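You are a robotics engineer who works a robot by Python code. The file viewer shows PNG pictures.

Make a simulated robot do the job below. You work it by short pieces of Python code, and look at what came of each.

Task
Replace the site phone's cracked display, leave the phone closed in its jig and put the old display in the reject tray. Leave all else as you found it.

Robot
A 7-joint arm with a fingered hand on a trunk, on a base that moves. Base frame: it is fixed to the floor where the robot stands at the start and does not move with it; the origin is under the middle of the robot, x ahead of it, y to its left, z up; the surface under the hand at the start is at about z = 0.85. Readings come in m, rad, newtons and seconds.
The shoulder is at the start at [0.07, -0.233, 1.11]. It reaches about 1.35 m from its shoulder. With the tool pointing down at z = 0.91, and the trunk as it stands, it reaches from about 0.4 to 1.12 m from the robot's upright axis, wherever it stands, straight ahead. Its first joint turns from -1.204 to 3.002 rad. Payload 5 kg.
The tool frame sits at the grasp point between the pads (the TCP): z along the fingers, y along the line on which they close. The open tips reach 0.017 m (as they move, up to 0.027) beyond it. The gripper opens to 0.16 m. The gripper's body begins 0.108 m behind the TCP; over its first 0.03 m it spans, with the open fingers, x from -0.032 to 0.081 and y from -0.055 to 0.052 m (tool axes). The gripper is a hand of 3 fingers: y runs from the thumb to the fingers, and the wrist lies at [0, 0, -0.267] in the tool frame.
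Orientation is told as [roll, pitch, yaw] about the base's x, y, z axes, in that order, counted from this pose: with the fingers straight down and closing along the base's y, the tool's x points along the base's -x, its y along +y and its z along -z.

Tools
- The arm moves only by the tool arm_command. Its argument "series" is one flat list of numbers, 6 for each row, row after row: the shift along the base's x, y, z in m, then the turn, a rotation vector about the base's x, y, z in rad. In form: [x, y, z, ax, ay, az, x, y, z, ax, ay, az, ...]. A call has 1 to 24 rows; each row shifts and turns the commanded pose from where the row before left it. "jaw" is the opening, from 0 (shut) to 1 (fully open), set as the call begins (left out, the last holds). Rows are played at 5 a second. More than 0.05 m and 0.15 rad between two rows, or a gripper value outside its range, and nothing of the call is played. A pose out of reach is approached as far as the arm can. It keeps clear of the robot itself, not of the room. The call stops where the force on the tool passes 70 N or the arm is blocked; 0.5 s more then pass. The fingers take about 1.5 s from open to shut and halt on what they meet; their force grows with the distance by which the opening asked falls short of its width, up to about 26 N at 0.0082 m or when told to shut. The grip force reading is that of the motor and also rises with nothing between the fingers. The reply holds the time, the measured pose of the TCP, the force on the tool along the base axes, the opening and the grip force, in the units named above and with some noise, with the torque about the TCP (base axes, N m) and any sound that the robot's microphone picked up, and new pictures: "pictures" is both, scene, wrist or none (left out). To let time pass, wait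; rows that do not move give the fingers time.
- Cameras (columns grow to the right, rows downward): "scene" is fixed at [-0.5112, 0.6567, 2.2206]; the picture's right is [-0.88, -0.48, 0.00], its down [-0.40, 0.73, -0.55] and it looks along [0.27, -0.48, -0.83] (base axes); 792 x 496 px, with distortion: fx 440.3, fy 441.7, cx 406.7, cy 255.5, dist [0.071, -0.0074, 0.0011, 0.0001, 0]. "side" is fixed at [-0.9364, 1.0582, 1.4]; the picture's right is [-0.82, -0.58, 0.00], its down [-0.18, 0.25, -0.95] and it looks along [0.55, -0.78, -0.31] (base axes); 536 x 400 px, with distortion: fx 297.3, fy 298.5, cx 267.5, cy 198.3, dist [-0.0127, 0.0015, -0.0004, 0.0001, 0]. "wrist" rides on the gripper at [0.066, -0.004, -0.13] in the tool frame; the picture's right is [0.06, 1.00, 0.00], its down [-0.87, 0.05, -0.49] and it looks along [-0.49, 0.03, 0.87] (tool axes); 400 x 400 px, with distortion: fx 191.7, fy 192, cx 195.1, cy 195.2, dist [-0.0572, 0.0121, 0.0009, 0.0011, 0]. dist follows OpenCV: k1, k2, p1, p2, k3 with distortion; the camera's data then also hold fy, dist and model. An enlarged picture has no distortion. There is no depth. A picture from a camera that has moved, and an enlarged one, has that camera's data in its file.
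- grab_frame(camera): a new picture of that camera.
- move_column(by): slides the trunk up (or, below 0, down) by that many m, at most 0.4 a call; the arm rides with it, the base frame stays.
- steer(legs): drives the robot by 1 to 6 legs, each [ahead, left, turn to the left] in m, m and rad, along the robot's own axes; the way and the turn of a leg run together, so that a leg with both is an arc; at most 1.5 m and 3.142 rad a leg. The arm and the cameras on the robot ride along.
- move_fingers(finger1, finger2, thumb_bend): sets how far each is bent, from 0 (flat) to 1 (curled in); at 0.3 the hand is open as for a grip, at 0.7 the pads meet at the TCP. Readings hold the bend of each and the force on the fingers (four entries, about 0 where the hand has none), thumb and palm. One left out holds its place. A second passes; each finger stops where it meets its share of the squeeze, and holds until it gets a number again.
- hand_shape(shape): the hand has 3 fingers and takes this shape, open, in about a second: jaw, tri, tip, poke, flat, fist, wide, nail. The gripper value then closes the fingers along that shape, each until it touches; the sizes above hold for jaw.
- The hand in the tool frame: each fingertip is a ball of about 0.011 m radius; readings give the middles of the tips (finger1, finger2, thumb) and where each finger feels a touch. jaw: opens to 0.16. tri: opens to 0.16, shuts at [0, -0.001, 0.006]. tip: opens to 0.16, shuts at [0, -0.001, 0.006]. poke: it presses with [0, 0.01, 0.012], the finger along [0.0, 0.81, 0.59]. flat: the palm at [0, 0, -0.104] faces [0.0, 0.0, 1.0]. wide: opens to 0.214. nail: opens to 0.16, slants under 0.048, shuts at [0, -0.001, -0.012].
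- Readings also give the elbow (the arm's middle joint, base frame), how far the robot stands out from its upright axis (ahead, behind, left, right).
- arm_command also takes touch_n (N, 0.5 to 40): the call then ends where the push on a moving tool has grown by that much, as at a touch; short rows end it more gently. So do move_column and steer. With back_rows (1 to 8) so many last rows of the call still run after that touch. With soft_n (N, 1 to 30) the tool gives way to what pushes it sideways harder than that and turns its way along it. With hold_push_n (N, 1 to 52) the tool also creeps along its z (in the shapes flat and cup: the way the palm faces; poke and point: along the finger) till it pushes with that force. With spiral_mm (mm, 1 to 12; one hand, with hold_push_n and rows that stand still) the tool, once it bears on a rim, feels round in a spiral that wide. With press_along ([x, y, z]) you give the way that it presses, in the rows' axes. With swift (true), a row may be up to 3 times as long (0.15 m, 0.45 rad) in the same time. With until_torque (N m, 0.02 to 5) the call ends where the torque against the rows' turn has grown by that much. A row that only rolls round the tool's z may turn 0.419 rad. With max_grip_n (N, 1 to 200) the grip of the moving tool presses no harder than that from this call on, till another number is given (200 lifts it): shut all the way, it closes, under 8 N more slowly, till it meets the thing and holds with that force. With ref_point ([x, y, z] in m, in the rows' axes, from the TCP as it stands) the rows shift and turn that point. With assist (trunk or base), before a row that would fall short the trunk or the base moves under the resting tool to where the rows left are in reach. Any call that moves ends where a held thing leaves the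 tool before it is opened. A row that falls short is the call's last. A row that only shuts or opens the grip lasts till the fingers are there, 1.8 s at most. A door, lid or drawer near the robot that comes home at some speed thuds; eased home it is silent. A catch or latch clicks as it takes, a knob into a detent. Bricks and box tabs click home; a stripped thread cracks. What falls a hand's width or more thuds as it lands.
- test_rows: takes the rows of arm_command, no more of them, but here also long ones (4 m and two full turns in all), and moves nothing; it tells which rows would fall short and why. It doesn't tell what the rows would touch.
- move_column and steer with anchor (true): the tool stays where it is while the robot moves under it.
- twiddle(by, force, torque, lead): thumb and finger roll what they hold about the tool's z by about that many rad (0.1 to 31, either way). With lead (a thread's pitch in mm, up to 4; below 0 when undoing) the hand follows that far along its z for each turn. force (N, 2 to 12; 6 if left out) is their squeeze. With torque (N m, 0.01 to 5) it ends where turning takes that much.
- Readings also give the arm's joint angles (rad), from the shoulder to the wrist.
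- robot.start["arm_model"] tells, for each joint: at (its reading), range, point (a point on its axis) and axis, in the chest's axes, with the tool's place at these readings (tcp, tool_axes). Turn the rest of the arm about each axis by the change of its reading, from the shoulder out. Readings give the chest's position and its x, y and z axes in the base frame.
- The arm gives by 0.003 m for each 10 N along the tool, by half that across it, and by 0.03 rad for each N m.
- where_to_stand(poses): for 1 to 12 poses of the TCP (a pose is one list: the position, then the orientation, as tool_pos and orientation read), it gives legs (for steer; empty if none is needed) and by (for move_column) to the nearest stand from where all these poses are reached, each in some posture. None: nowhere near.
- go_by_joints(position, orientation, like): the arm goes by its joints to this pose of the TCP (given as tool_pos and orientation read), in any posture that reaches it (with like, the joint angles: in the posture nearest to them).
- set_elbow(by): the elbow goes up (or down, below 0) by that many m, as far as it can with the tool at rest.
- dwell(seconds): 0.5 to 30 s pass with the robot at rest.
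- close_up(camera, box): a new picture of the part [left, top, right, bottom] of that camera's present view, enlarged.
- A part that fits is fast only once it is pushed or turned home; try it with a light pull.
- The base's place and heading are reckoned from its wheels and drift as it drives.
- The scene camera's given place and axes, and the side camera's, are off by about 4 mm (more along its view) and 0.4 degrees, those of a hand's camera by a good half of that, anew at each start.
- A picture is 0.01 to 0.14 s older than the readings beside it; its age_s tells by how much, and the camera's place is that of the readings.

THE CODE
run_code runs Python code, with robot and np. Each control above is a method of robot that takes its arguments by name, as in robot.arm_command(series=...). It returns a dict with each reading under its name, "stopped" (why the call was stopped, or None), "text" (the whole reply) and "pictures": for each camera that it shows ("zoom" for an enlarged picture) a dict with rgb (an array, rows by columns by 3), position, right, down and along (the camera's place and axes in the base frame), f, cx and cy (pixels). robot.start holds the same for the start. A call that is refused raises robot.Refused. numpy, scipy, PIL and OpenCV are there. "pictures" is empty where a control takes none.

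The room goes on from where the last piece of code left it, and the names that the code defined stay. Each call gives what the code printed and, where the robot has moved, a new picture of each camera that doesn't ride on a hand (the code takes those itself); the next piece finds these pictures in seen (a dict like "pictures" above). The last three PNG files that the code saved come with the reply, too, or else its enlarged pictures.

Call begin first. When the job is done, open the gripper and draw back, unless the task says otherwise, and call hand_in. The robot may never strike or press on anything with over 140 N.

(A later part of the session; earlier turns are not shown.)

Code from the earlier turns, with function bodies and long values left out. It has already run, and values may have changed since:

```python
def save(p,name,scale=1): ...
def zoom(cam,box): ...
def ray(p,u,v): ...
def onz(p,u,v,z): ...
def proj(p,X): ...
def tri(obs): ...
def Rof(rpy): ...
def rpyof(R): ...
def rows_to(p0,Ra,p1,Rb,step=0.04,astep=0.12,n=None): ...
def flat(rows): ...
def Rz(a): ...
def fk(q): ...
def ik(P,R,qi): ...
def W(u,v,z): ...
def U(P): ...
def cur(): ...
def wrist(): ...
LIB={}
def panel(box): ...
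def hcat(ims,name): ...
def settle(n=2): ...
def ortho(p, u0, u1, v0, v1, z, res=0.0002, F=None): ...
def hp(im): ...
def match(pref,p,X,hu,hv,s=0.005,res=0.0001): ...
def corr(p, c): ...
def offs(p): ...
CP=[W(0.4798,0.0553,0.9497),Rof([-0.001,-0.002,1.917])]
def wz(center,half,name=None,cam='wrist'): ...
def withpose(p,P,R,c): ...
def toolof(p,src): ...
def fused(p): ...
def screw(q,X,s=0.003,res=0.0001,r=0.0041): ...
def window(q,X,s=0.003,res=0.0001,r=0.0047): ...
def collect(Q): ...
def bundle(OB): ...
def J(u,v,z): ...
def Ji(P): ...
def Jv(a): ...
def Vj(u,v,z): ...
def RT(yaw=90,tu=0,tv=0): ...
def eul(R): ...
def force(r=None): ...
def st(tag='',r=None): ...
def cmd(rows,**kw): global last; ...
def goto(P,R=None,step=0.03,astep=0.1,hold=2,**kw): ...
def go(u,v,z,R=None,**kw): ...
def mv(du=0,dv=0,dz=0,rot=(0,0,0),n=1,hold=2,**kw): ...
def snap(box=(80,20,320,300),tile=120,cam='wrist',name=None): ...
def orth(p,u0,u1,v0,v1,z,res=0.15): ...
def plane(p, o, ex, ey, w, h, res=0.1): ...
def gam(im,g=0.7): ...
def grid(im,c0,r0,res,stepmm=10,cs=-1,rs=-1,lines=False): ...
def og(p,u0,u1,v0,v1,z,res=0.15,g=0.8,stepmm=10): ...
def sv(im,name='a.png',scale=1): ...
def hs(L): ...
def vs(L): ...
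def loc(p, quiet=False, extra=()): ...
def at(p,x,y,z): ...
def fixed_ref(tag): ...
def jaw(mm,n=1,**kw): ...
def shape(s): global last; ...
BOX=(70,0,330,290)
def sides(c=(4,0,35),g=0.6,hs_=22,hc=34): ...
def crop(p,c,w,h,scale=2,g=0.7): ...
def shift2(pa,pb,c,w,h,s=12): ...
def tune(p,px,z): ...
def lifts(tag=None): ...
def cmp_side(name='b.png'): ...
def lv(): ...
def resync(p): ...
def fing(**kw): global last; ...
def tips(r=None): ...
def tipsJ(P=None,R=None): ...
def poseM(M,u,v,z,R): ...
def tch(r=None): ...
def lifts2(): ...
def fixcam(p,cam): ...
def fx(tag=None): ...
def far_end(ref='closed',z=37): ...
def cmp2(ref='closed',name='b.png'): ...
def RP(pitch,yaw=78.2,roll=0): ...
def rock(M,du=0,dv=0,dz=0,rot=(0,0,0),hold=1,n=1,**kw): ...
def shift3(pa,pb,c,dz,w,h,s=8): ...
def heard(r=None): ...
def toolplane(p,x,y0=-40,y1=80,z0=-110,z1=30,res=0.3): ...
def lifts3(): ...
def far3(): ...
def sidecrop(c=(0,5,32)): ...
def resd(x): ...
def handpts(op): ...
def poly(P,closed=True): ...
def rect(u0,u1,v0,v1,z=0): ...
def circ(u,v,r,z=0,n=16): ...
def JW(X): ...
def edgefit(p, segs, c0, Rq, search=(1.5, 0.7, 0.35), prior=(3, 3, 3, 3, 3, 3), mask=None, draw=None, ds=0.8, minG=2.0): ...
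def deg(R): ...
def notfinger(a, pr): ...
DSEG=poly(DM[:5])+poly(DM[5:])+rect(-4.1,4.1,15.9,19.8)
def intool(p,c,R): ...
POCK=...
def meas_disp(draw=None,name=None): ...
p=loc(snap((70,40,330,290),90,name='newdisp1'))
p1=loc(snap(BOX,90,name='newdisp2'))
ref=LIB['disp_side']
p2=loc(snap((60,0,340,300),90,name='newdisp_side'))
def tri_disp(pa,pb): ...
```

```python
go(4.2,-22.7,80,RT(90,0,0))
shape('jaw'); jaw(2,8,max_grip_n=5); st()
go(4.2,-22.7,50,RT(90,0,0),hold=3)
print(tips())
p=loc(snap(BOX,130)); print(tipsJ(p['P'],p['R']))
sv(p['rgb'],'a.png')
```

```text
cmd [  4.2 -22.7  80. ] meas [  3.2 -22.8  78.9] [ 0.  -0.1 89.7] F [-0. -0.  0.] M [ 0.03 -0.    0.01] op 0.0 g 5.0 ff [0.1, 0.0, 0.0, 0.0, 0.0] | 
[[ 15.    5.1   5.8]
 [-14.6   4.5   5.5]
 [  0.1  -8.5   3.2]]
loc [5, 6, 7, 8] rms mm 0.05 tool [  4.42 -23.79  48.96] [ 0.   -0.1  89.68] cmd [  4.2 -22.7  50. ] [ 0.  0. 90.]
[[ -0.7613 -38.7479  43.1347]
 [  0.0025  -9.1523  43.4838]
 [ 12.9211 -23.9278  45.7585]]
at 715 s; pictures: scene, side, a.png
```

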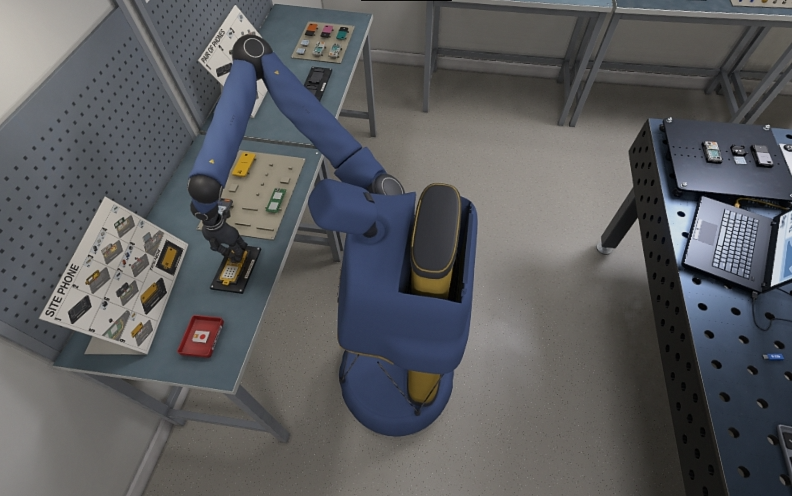

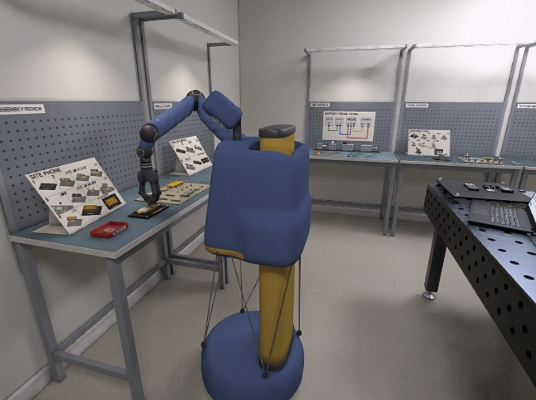

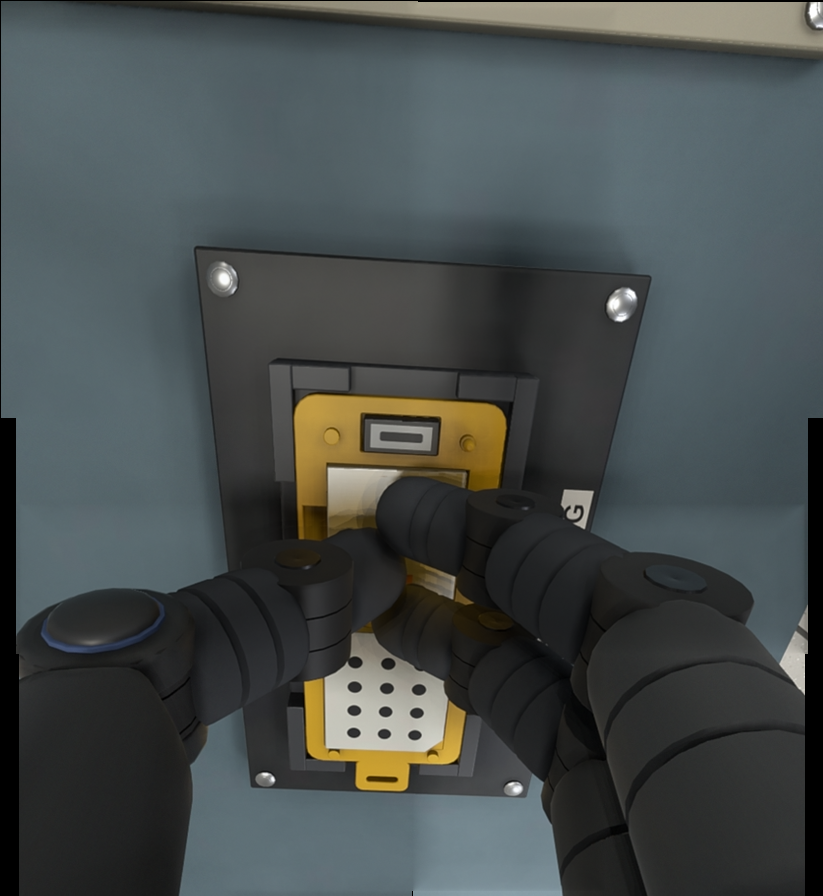

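```python
mv(4.5,1,-2,hold=1)
mv(0,0,-7,n=10,hold=2,touch_n=2.5); st('press'); print(tch())
p=loc(snap(BOX,130)); print(tipsJ(p['P'],p['R'])); resync(p)
mv(0,0,25,n=3); jaw(100,6)
ref=LIB['disp1']; goto(ref['P'],ref['R']); p1=loc(snap(BOX,90,name='newdisp2'))
ref=LIB['disp_side']; goto(ref['P'],ref['R'],hold=3); p2=loc(snap((60,0,340,300),90,name='newdisp_side'))
tri_disp(p1,p2)
sv(vs([hs([og(p1,-30,38,-66,10,26.7,res=0.12),og(LIB['disp1'],-30,38,-66,10,26.7,res=0.12)]),hs([og(p2,-30,38,-66,10,26.7,res=0.12),og(LIB['disp_side'],-30,38,-66,10,26.7,res=0.12)])]),'a.png')
```

```text
press cmd [  9.3 -24.   45.5] meas [  9.3 -24.   45.5] [-0.1 -0.1 89.7] F [1.  0.8 0.3] M [0.   0.   0.01] op 0.0 g 5.3 ff [0.0, 0.1, 0.1, 0.0, 0.1] | stopped in row 4: the force on the tool changed by as much as was asked; the commanded pose now lies on the row's line, as far along as the tool got
None
loc [5, 6, 7, 8] rms mm 0.05 tool [  8.65 -23.45  45.15] [-0.05 -0.08 89.67] cmd [  9.25 -23.99  45.5 ] [-0.06 -0.11 89.71]
[[  3.4723 -38.4101  39.3206]
 [  4.2444  -8.8146  39.6632]
 [ 16.7605 -23.1886  40.2529]]
loc [3, 4, 5, 7, 8] rms mm 0.04 tool [ 4.11 29.51 69.63] [ 0.01 -0.07 90.12] cmd [ 4.82 30.46 70.2 ] [-0.19 -0.11 90.29]
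loc [3, 4, 6, 8] rms mm 0.08 tool [10.58 -9.28 75.27] [ -0.39 -34.86   0.46] cmd [11.27 -9.22 76.09] [ -0.38 -34.87   0.22]
26.0 [  4.45 -23.08  26.  ] [-0.   -0.    0.73] n 290/290 inl 288 med 0.078 | [  5.57 -23.12  26.  ] [ 0.   -0.    0.48] n 258/290 inl 224 med 0.071
26.7 [  4.45 -23.18  26.7 ] [-0.   -0.    0.62] n 288/290 inl 208 med 0.140 | [  4.71 -23.09  26.7 ] [ 0.   -0.    0.19] n 283/290 inl 235 med 0.097
27.4 [  4.61 -23.38  27.4 ] [-0.   -0.    1.04] n 218/290 inl 177 med 0.083 | [  3.97 -23.12  27.4 ] [ 0.   -0.    0.12] n 282/290 inl 218 med 0.114
z 26.896307598323023
at 727 s; pictures: scene, side, a.png
```

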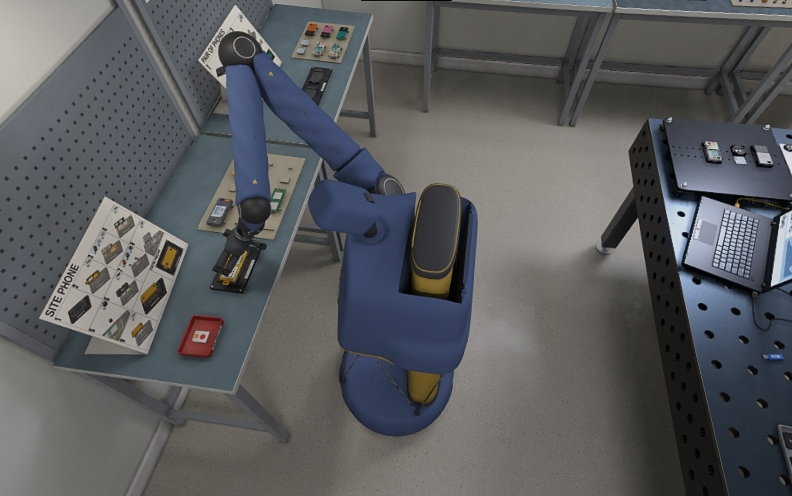

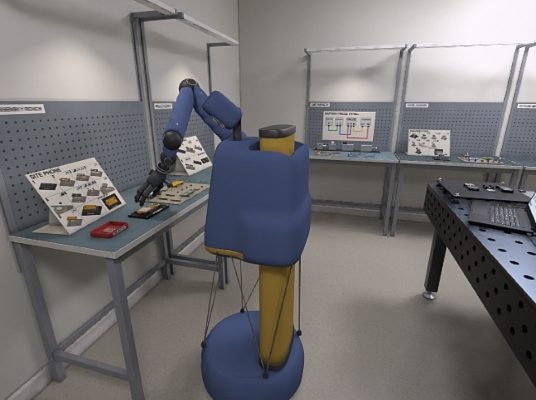

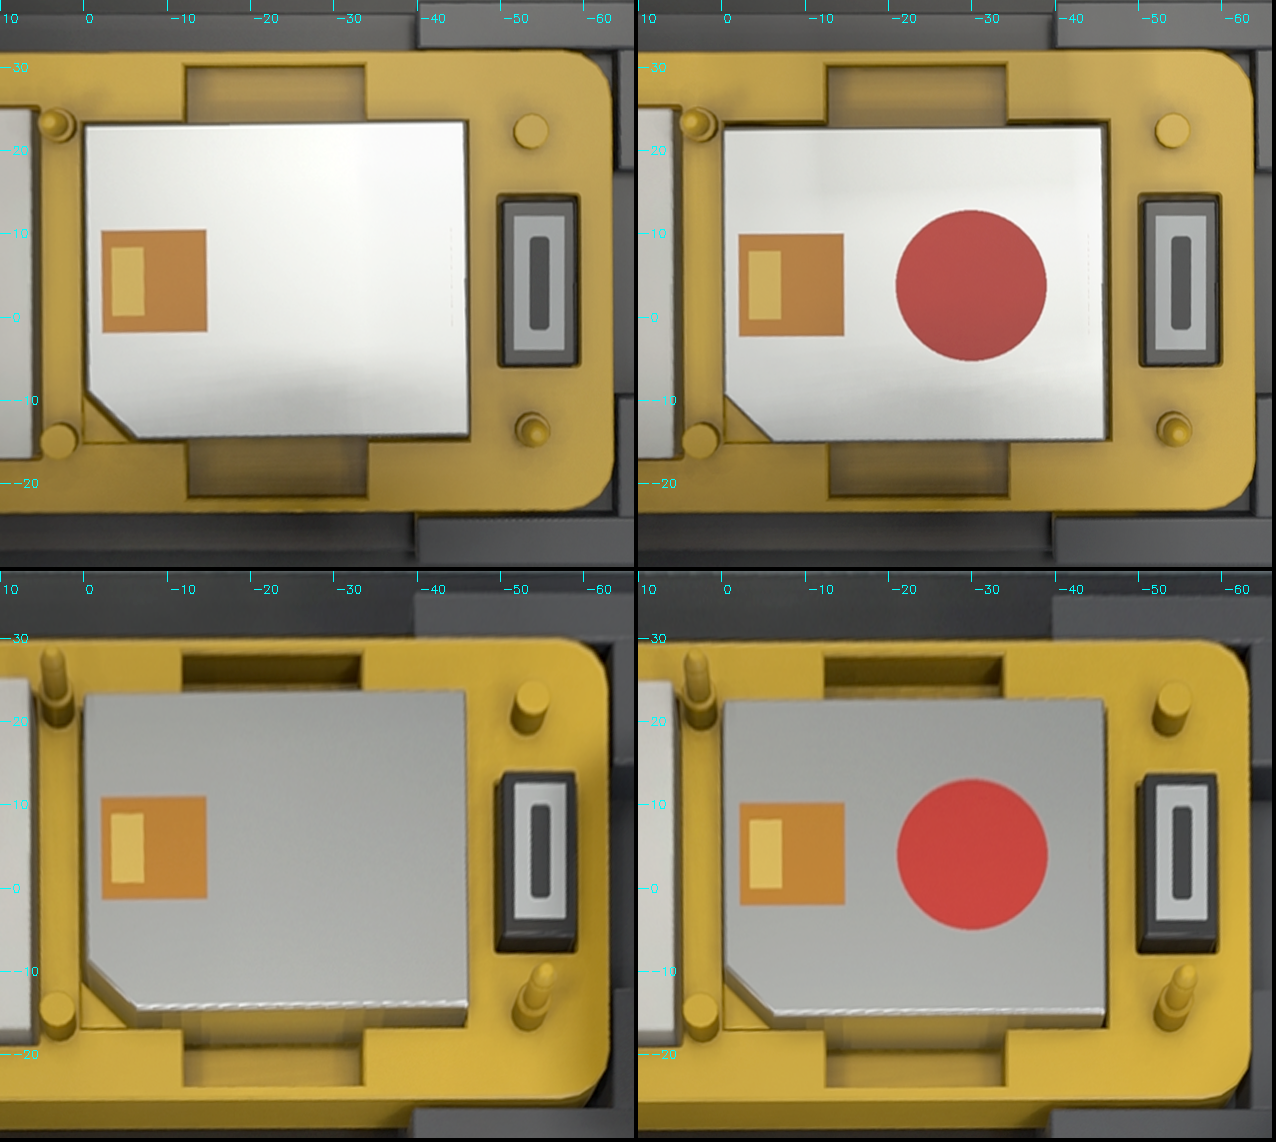

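```python
go(8.5,-22.2,80,RT(90,0,0))
jaw(10,10,max_grip_n=9); st()
go(10,-22.2,48,RT(90,0,0),hold=3)
p=loc(snap(BOX,130)); print(tipsJ(p['P'],p['R'])); resync(p)
for i in range(10):
    mv(0,0,-1,hold=2); F=force(); st(str(i))
    if F[2]>3: break
p=loc(snap(BOX,130)); print(tipsJ(p['P'],p['R']))
sv(p['rgb'],'a.png',0.7)
```

```text
cmd [  8.5 -22.2  80. ] meas [  9.  -23.2  79. ] [-0.1  0.  90.3] F [ 0.  0. -0.] M [0.   0.   0.02] op 11.0 g 0.1 ff [0.0, 0.0, 0.0, 0.0, 0.1] | 
loc [5, 6, 7, 8] rms mm 0.06 tool [  9.18 -23.11  46.49] [-0.04  0.09 90.22] cmd [ 10.  -22.2  48. ] [ 0.  0. 90.]
[[ -5.8573 -38.0754  40.6016]
 [ -5.9723  -8.4766  39.9566]
 [ 26.2834 -23.0481  41.8026]]
0 cmd [  9.2 -23.1  45.5] meas [  9.2 -21.7  44.6] [-0.1  0.  90.3] F [-0.1 -0.4  0. ] M [0.   0.01 0.  ] op 11.1 g 0.1 ff [0.7, 0.1, 0.0, 0.0, 0.0] | 
1 cmd [  9.2 -23.1  44.5] meas [  9.4 -23.4  45.4] [-0.1  0.1 90.3] F [-0.8 -0.6  2.3] M [-0.03  0.02  0.  ] op 11.4 g 0.0 ff [1.9, 0.6, 0.1, 0.0, 0.0] | 
2 cmd [  9.2 -23.1  43.5] meas [  9.  -23.4  45.6] [-0.1  0.  90.3] F [-0.5 -0.1  4.2] M [-0.02  0.08 -0.01] op 10.2 g 0.2 ff [3.6, 3.7, 0.0, 0.0, 0.0] | 
loc [5, 6, 7, 8] rms mm 0.04 tool [  9.52 -22.18  45.4 ] [ 0.    0.07 90.23] cmd [  9.18 -23.11  43.49] [-0.04  0.09 90.22]
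[[ -5.5151 -37.7465  39.3155]
 [ -5.634   -7.5473  38.8801]
 [ 26.6237 -22.1183  40.6961]]
at 739 s; pictures: scene, side, a.png
```

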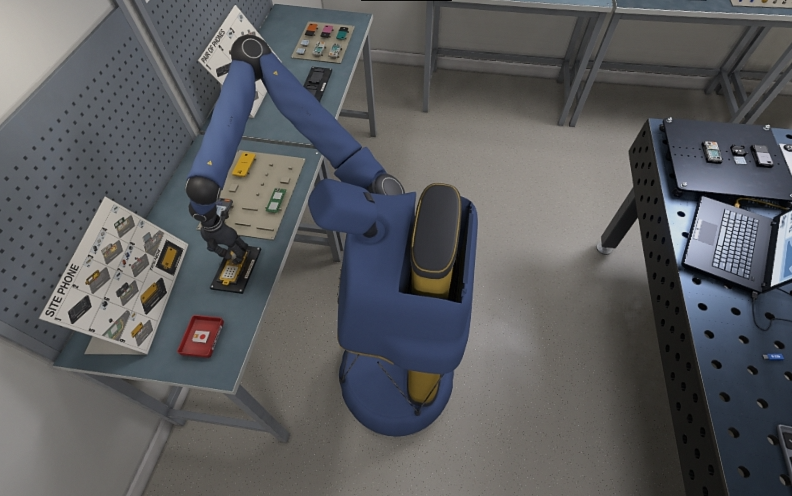

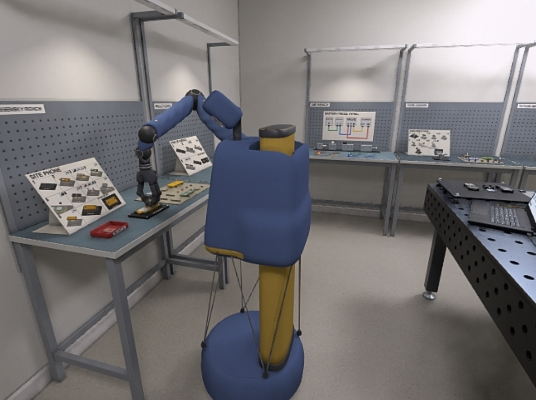

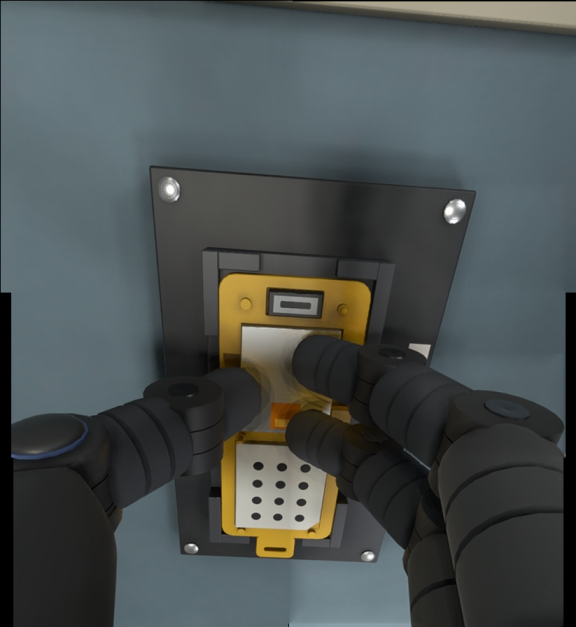

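```python
resync(p); CP[0]=J(9.2,-23.1,43.5)
mv(0,0,28,n=4); jaw(100,6)
ref=LIB['disp1']; goto(ref['P'],ref['R']); p1=loc(snap(BOX,90,name='newdisp2'))
ref=LIB['disp_side']; goto(ref['P'],ref['R'],hold=3); p2=loc(snap((60,0,340,300),90,name='newdisp_side'))
tri_disp(p1,p2)
sv(vs([hs([og(p1,-30,38,-66,10,26.7,res=0.12),og(LIB['disp1'],-30,38,-66,10,26.7,res=0.12)]),hs([og(p2,-30,38,-66,10,26.7,res=0.12),og(LIB['disp_side'],-30,38,-66,10,26.7,res=0.12)])]),'a.png')
for k in ['board_rest','board_put','board_put2','board_grip','board1','board2','board_side']:
    q=LIB[k]; print(k, Ji(q['P']).round(1) if 'P' in q else None, eul(q['R']).round(1) if 'R' in q else None)
print(list(LIB))
```

```text
loc [3, 4, 5, 7, 8] rms mm 0.06 tool [ 5.09 30.33 70.61] [-0.07  0.06 90.19] cmd [ 4.82 30.46 70.2 ] [-0.19 -0.11 90.29]
loc [3, 4, 6, 8] rms mm 0.11 tool [10.97 -8.77 75.41] [ -0.15 -34.88   0.4 ] cmd [11.27 -9.22 76.09] [ -0.38 -34.87   0.22]
26.0 [  4.58 -22.94  26.  ] [-0.   -0.    0.51] n 290/290 inl 285 med 0.081 | [  5.68 -22.94  26.  ] [-0.   -0.    0.37] n 263/290 inl 225 med 0.082
26.7 [  4.53 -23.04  26.7 ] [-0.   -0.    0.26] n 283/290 inl 208 med 0.128 | [  4.82 -22.89  26.7 ] [ 0.   -0.    0.05] n 285/290 inl 235 med 0.111
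27.4 [  4.76 -23.23  27.4 ] [-0.   -0.    0.91] n 213/290 inl 176 med 0.084 | [  4.09 -22.92  27.4 ] [ 0.   -0.   -0.02] n 285/290 inl 214 med 0.115
z 26.89097501986185
board_rest [ -45.6 -290.6   70.4] [ 0.   0.  89.9]
board_put [ -46.9 -306.6   13. ] [ 0.5  0.1 89.9]
board_put2 [ -46.9 -306.6   13.1] [ 0.5  0.1 89.9]
board_grip [ 4.  10.7 24.5] [ 0.4  0.1 89.9]
board1 [ 5.9 49.8 74.7] [ 0.   0.1 90.1]
board2 [ 6.  -1.7 69.2] [ 0.   0.2 90.1]
board_side [11.6 -0.2 79.4] [  0.1 -34.9  -0.1]
['c0', 's0', 'sc0', 'k0', 'k1', 'k2', 'k3', 'k4', 'k5', 'k6', 'k7', 'k8', 'k9', 'k10', 'b0', 'b1', 'b2', 'b3', 'b4', 'b5', 'b6', 'b7', 'm0', 'm1', 'm2', 'm3', 'm4', 'm5', 'm6', 'm7', 'm8', 'm9', 'm10', 'm11', 'm12', 'm13', 'm14', 'side0', 'mat1', 'mat2', 'mat3', 'sc_closed', 'sd_closed', 'mat4', 'cov_pre', 'cov_grip', 'sc_lift1', 'sd_lift1', 'cov_lift1', 'sd_t2', 'sd_t3', 'sd_now', 'end_m', 'side_far', 'tab1', 'tab2', 'SC_closed', 'SD_closed', 'SC', 'SD', 'cover_rest', 'open1', 'open2', 'open_side', 'SC_open', 'SD_open', 'frame_pop', 'frame_loose', 'frame_grip', 'frame_put', 'frame_rest', 'SC_board', 'SD_board', 'board1', 'board2', 'board_side', 'board_pre', 'board_grip', 'board_put', 'board_put2', 'board_rest', 'SC_disp', 'SD_disp', 'disp1', 'disp2', 'disp_side', 'disp_pre', 'disp_grip', 'tray1', 'SC_empty', 'SD_empty', 'tray2', 'empty1', 'spare1', 'spare2', 'spare3', 'spare4', 'spare5', 'spare6', 'spare7', 'newdisp1', 'newdisp2', 'newdisp_side']
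at 748 s; pictures: scene, side, a.png
```

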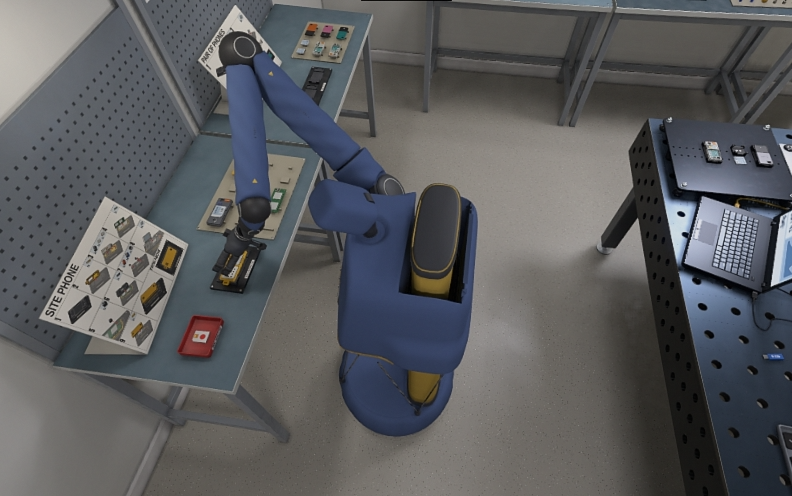

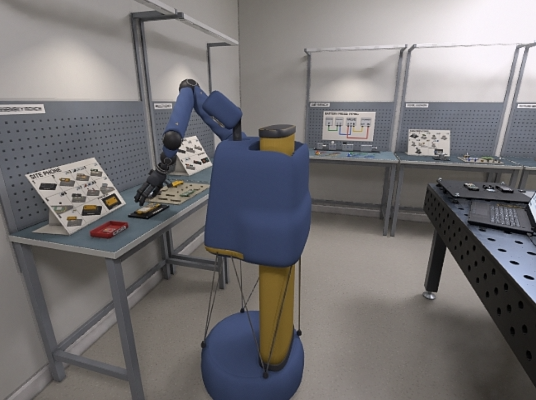

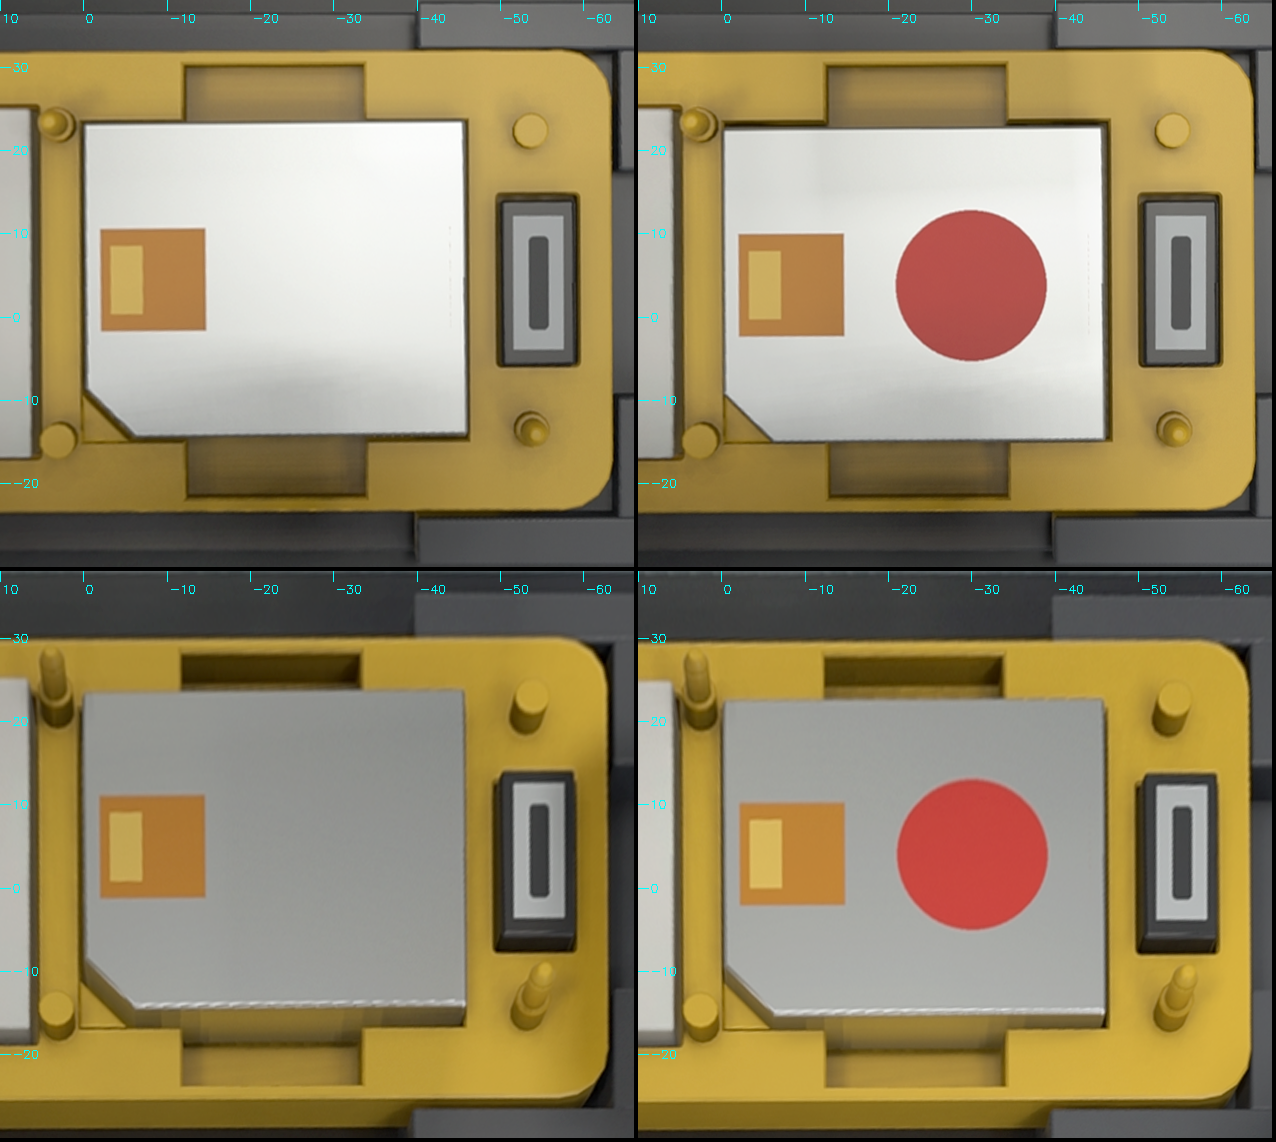

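```python
a=og(p2,-28,-5,-48,2,26.7,res=0.05,g=0.9); b=og(LIB['disp_side'],-28,-5,-48,2,26.7,res=0.05,g=0.9)
sv(vs([a,b]),'a.png')
sv(hs([gam(LIB['board_grip']['rgb'],0.8),gam(LIB['board_put']['rgb'],0.8)]),'b.png',0.75)
sv(og(LIB['board1'],-30,38,-68,68,28.7,res=0.1),'c.png')
```

```text
at 748 s; pictures: a.png, b.png, c.png
```

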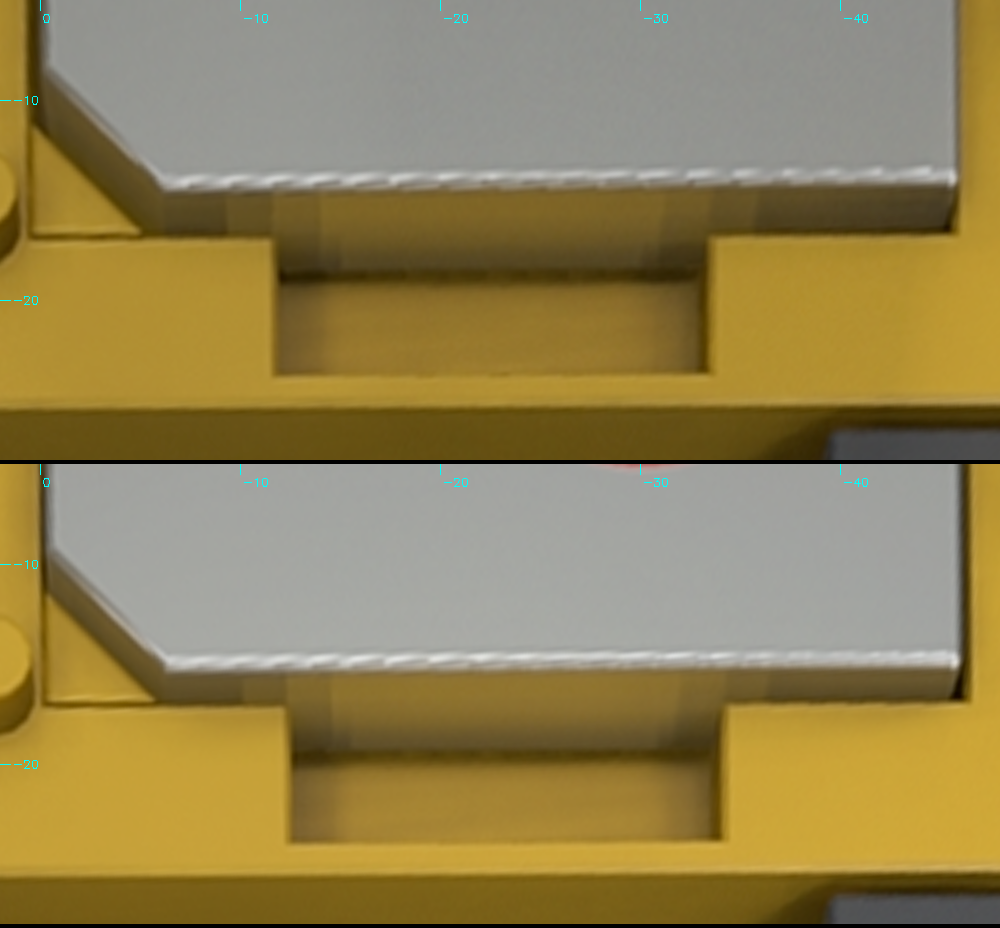

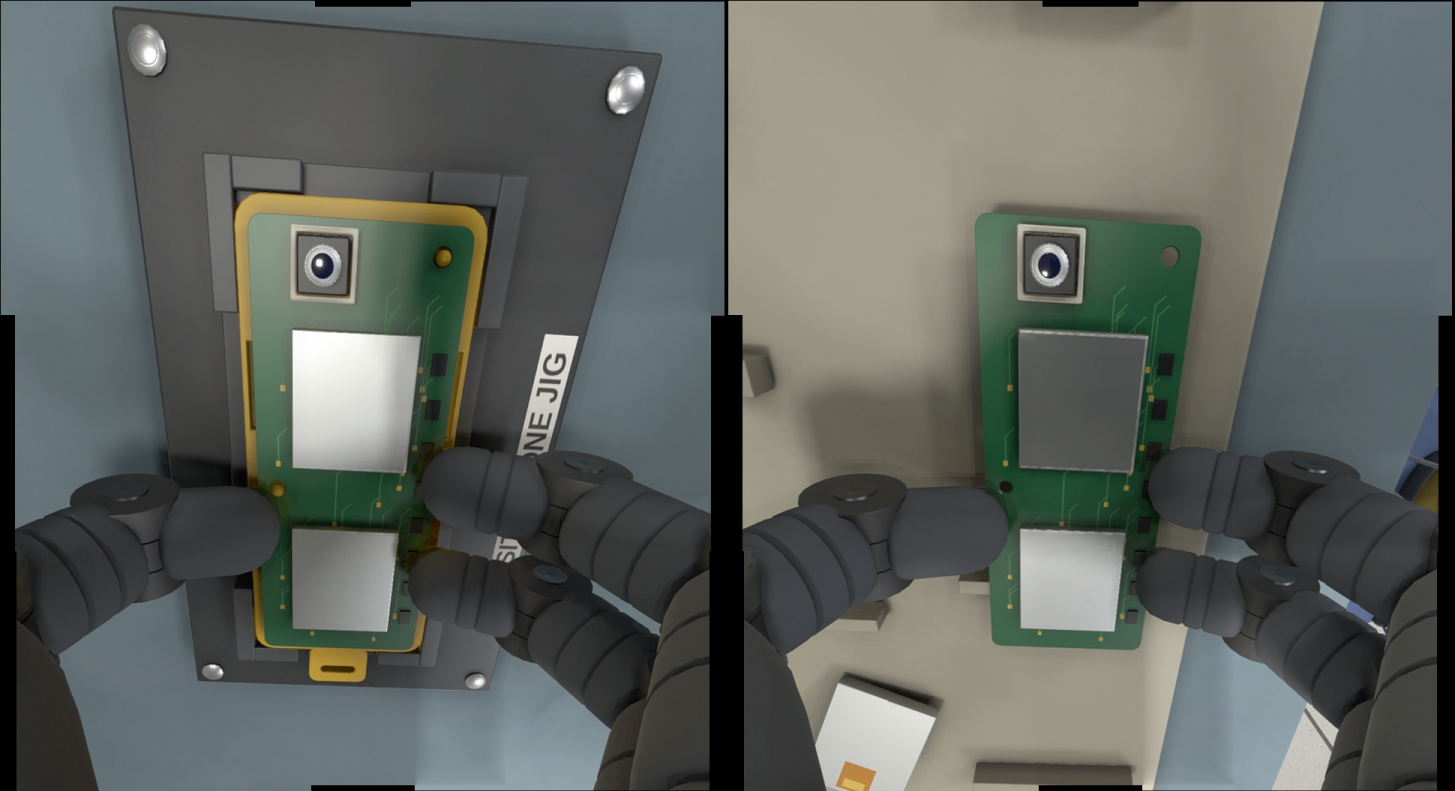

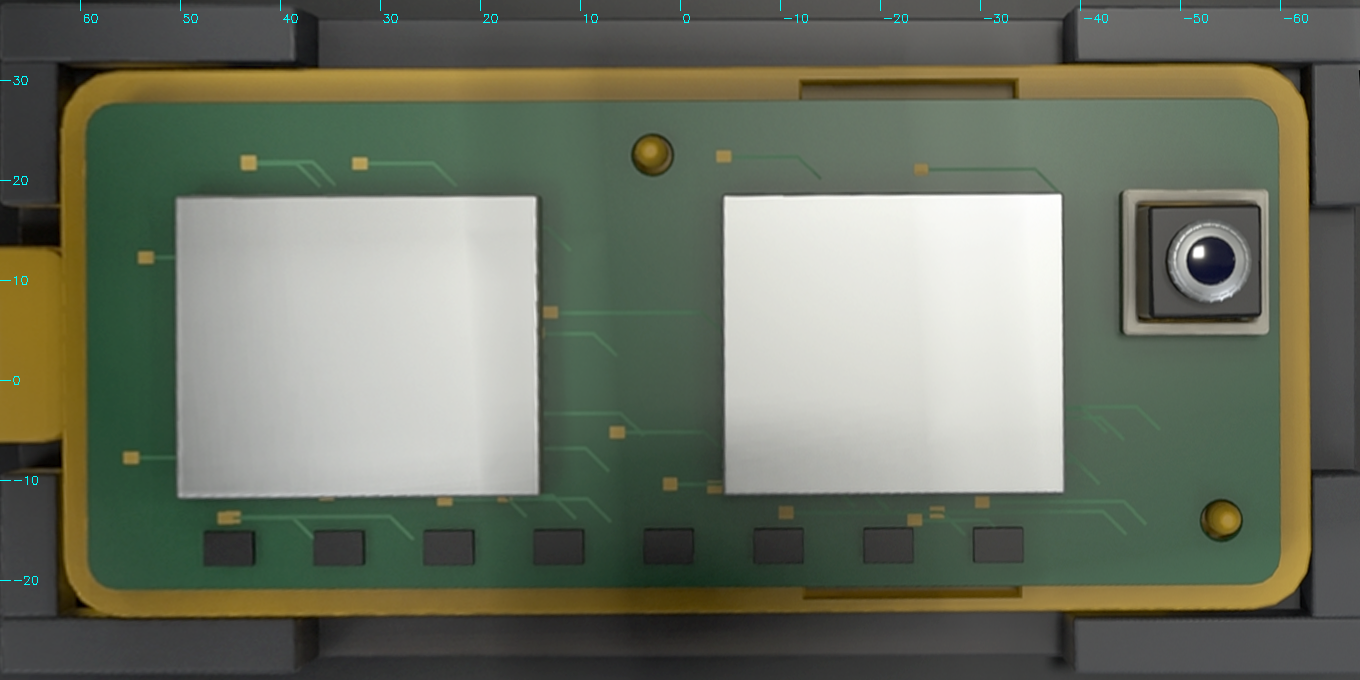

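```python
print(DSEG[:2], POCK[:2])
sv(og(p1,-30,38,-68,68,24.7,res=0.1),'c.png')
```

```text
[(array([18.8, 22.8,  0. ]), array([ 18.8, -22.8,   0. ])), (array([ 18.8, -22.8,   0. ]), array([-18.8, -22.8,   0. ]))] [(array([-15., -46.,   0.]), array([ 23.6, -46. ,   0. ])), (array([ 23.6, -46. ,   0. ]), array([ 23.6, -33.6,   0. ]))]
at 748 s; pictures: c.png
```

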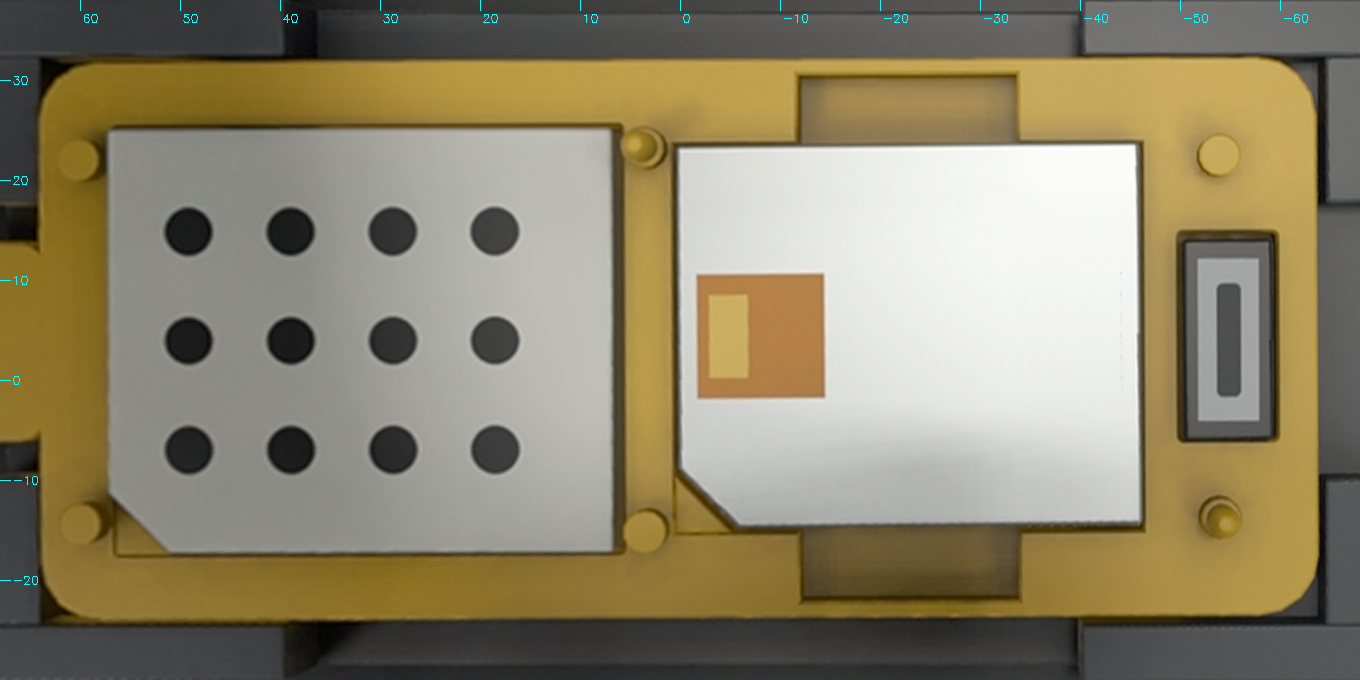

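```python
def seg(a,b): return [(np.array(a,float),np.array(b,float))]
SSEG=seg((28,-56,0),(28,56,0))+seg((-28,-56,0),(-28,56,0))+seg((-21,-63.9,0),(21,-63.9,0))+seg((-21,63.9,0),(-12,63.9,0))+seg((12,63.9,0),(21,63.9,0))
def rrect(a,b,r,z=0,n=4):
    P=[]
    for (sx,sy,a0) in [(1,1,0),(-1,1,90),(-1,-1,180),(1,-1,270)]:
        for t in np.linspace(0,90,n): P.append((sx*(a-r)+r*np.cos(np.radians(a0+t)),sy*(b-r)+r*np.sin(np.radians(a0+t)),z))
    return poly(P)
BSEG=rrect(24.35,59.65,3.5)
for k in ['board1','board2','board_grip','newdisp2','disp1','empty1']:
    q=LIB[k]; c,R,i=edgefit(q,SSEG,np.array([4,0,24.7]),np.eye(3),prior=(3,3,0.001,0.001,0.001,3)); print(k,'shell',c.round(2),deg(R),i)
    if k.startswith('board'):
        c,R,i=edgefit(q,BSEG,np.array([3.7,-0.25,28.7]),np.eye(3),prior=(3,3,0.001,0.001,0.001,3),draw='a.png' if k=='board1' else None); print('    board',c.round(2),deg(R),i)
        c,R,i=edgefit(q,BSEG,np.array([3.7,-0.25,28.7]),np.eye(3),prior=(3,3,3,3,3,3),draw='b.png' if k=='board_grip' else None); print('    board6',c.round(2),deg(R),i, intool(q,c,R))
```

```text
board1 shell [ 3.9  -0.14 24.7 ] [ 0.   -0.    0.37] n 354/354 inl 290 med 0.116
    board [ 3.63 -0.31 28.7 ] [0.   0.   0.18] n 399/408 inl 361 med 0.058
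    board6 [ 3.64 -0.42 28.77] [0.41 0.07 0.16] n 395/408 inl 365 med 0.036 (array([50.15,  2.34, 46.06]), array([-0.07, -0.56, -0.07]))
board2 shell [ 3.97 -0.34 24.7 ] [-0.   -0.    0.37] n 354/354 inl 354 med 0.066
    board [ 3.72 -0.43 28.7 ] [0.   0.   0.25] n 392/408 inl 334 med 0.070
    board6 [ 3.73 -0.74 29.22] [ 0.08 -0.13  0.25] n 405/408 inl 357 med 0.070 (array([-1.13,  2.28, 40.03]), array([ 0.14, -0.25, -0.14]))
board_grip shell [ 4.09 -0.28 24.7 ] [ 0.   -0.    0.36] n 260/354 inl 243 med 0.084
    board [ 4.2  -0.71 28.7 ] [0.  0.  0.3] n 319/408 inl 288 med 0.056
    board6 [ 4.32 -0.71 28.81] [0.14 1.38 0.3 ] n 327/408 inl 282 med 0.076 (array([11.45, -0.27, -4.3 ]), array([-0.96, -0.26, -0.41]))
newdisp2 shell [ 4.15  0.2  24.7 ] [ 0.   -0.    0.27] n 354/354 inl 326 med 0.086
disp1 shell [ 4.11 -0.34 24.7 ] [-0.   -0.    0.31] n 354/354 inl 331 med 0.078
empty1 shell [ 4.11  0.33 24.7 ] [ 0.   -0.    0.19] n 354/354 inl 330 med 0.079
at 748 s; pictures: a.png, b.png
```

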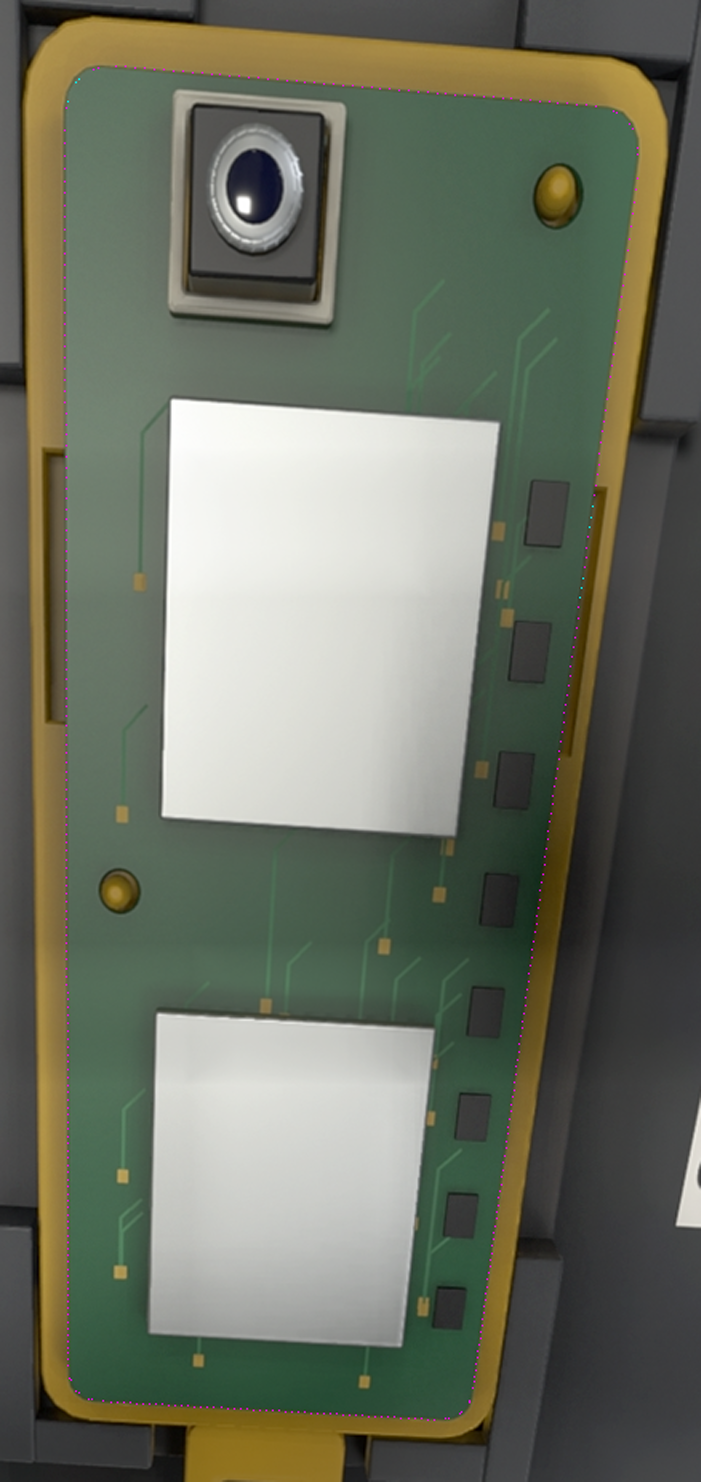

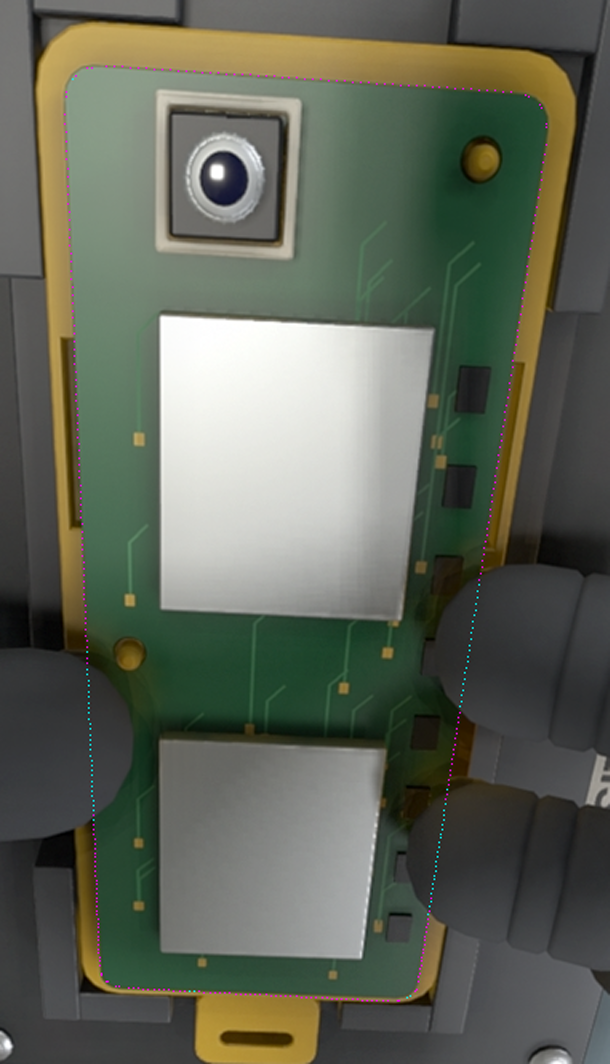

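```python
def b2(x,y):
    d=np.array([38-y*0.1-3.63,68-x*0.1+0.31,0]); return Rof([0,0,-np.radians(0.18)])@d
BSEG=rrect(24.35,59.65,3.5)
for x,y in [(248.5,162.5),(359.5,163.5),(723.5,156.5),(921,169.5),(145.5,257.5),(131,458),(550.5,312.5),(617,432),(670,484),(786,513),(914.5,520)]:
    q=b2(x,y); BSEG+=rect(q[0]-0.6,q[0]+0.6,q[1]-0.75,q[1]+0.75)
H1=b2(652.5,154.5); H2=b2(1221.5,520); print(H1,H2)
BSEG+=circ(H1[0],H1[1],2.1,n=12)+circ(H2[0],H2[1],2.1,n=12)
go(4,-10,100,RT(90,0,0.45))
shape('nail'); jaw(46,6,max_grip_n=6)
go(-46.5,-306.5,100,RT(90,0,0.45),step=0.04)
go(-46.5,-306.5,35,RT(90,0,0.45),hold=3); st()
def viewpose(p):
    # picture with the pose of the readings
    return p
p=snap((70,0,330,290),90,name='board_pick1'); print(p.keys())
c,R,i=edgefit(p,BSEG,np.array([-44.3,-318,17.5]),Rof([0,0,np.radians(0.5)]),search=(4,2,1,0.4),prior=(5,5,3,3,3,3),draw='a.png'); print(c.round(2),deg(R),i)
for k in ['board_put','board_put2','board_rest']:
    q=LIB[k]; c,R,i=edgefit(q,BSEG,np.array([-46.5,-318,17.5]),Rof([0,0,np.radians(0.5)]),search=(3,2,1,0.4),prior=(5,5,3,3,3,3)); print(k,c.round(2),deg(R),i,intool(q,c,R))
sv(p['rgb'],'b.png',0.8)
```

```text
[-18.9103   3.1194   0.    ] [ 17.4608 -53.8951   0.    ]
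 cmd [ -46.5 -306.5   35. ] meas [ -48.6 -305.1   33.8] [ 0.5  0.  90.1] F [ 0.4 -0.1 -0.3] M [ 0.01 -0.01 -0.01] op 48.1 g 0.1 ff [0.0, 0.0, 0.0, 0.0, 0.1] | 
dict_keys(['position', 'right', 'down', 'along', 'rgb', 'f', 'cx', 'cy', 'cam', 'tp', 'to', 'cp', 'cR', 'tips', 'op', 'raw', 'P', 'R'])
[ -43.66 -318.56   18.31] [ 179.95   -0.1  -179.54] n 461/476 inl 404 med 0.066
board_put [ -46.62 -318.04   17.08] [ 179.88   -0.36 -179.68] n 388/476 inl 355 med 0.058 (array([11.43, -0.25, -4.07]), array([-179.88,   -0.21,   -0.44]))
board_put2 [ -44.86 -318.11   16.71] [ 179.91   -0.21 -179.53] n 456/476 inl 417 med 0.055 (array([11.49, -2.02, -3.65]), array([-179.72,   -0.18,   -0.59]))
board_rest [ -44.2  -318.09   18.12] [ 179.96   -0.11 -179.49] n 469/476 inl 386 med 0.087 (array([27.45, -1.47, 52.33]), array([179.94,  -0.07,  -0.61]))
at 760 s; pictures: scene, side, a.png, b.png
```

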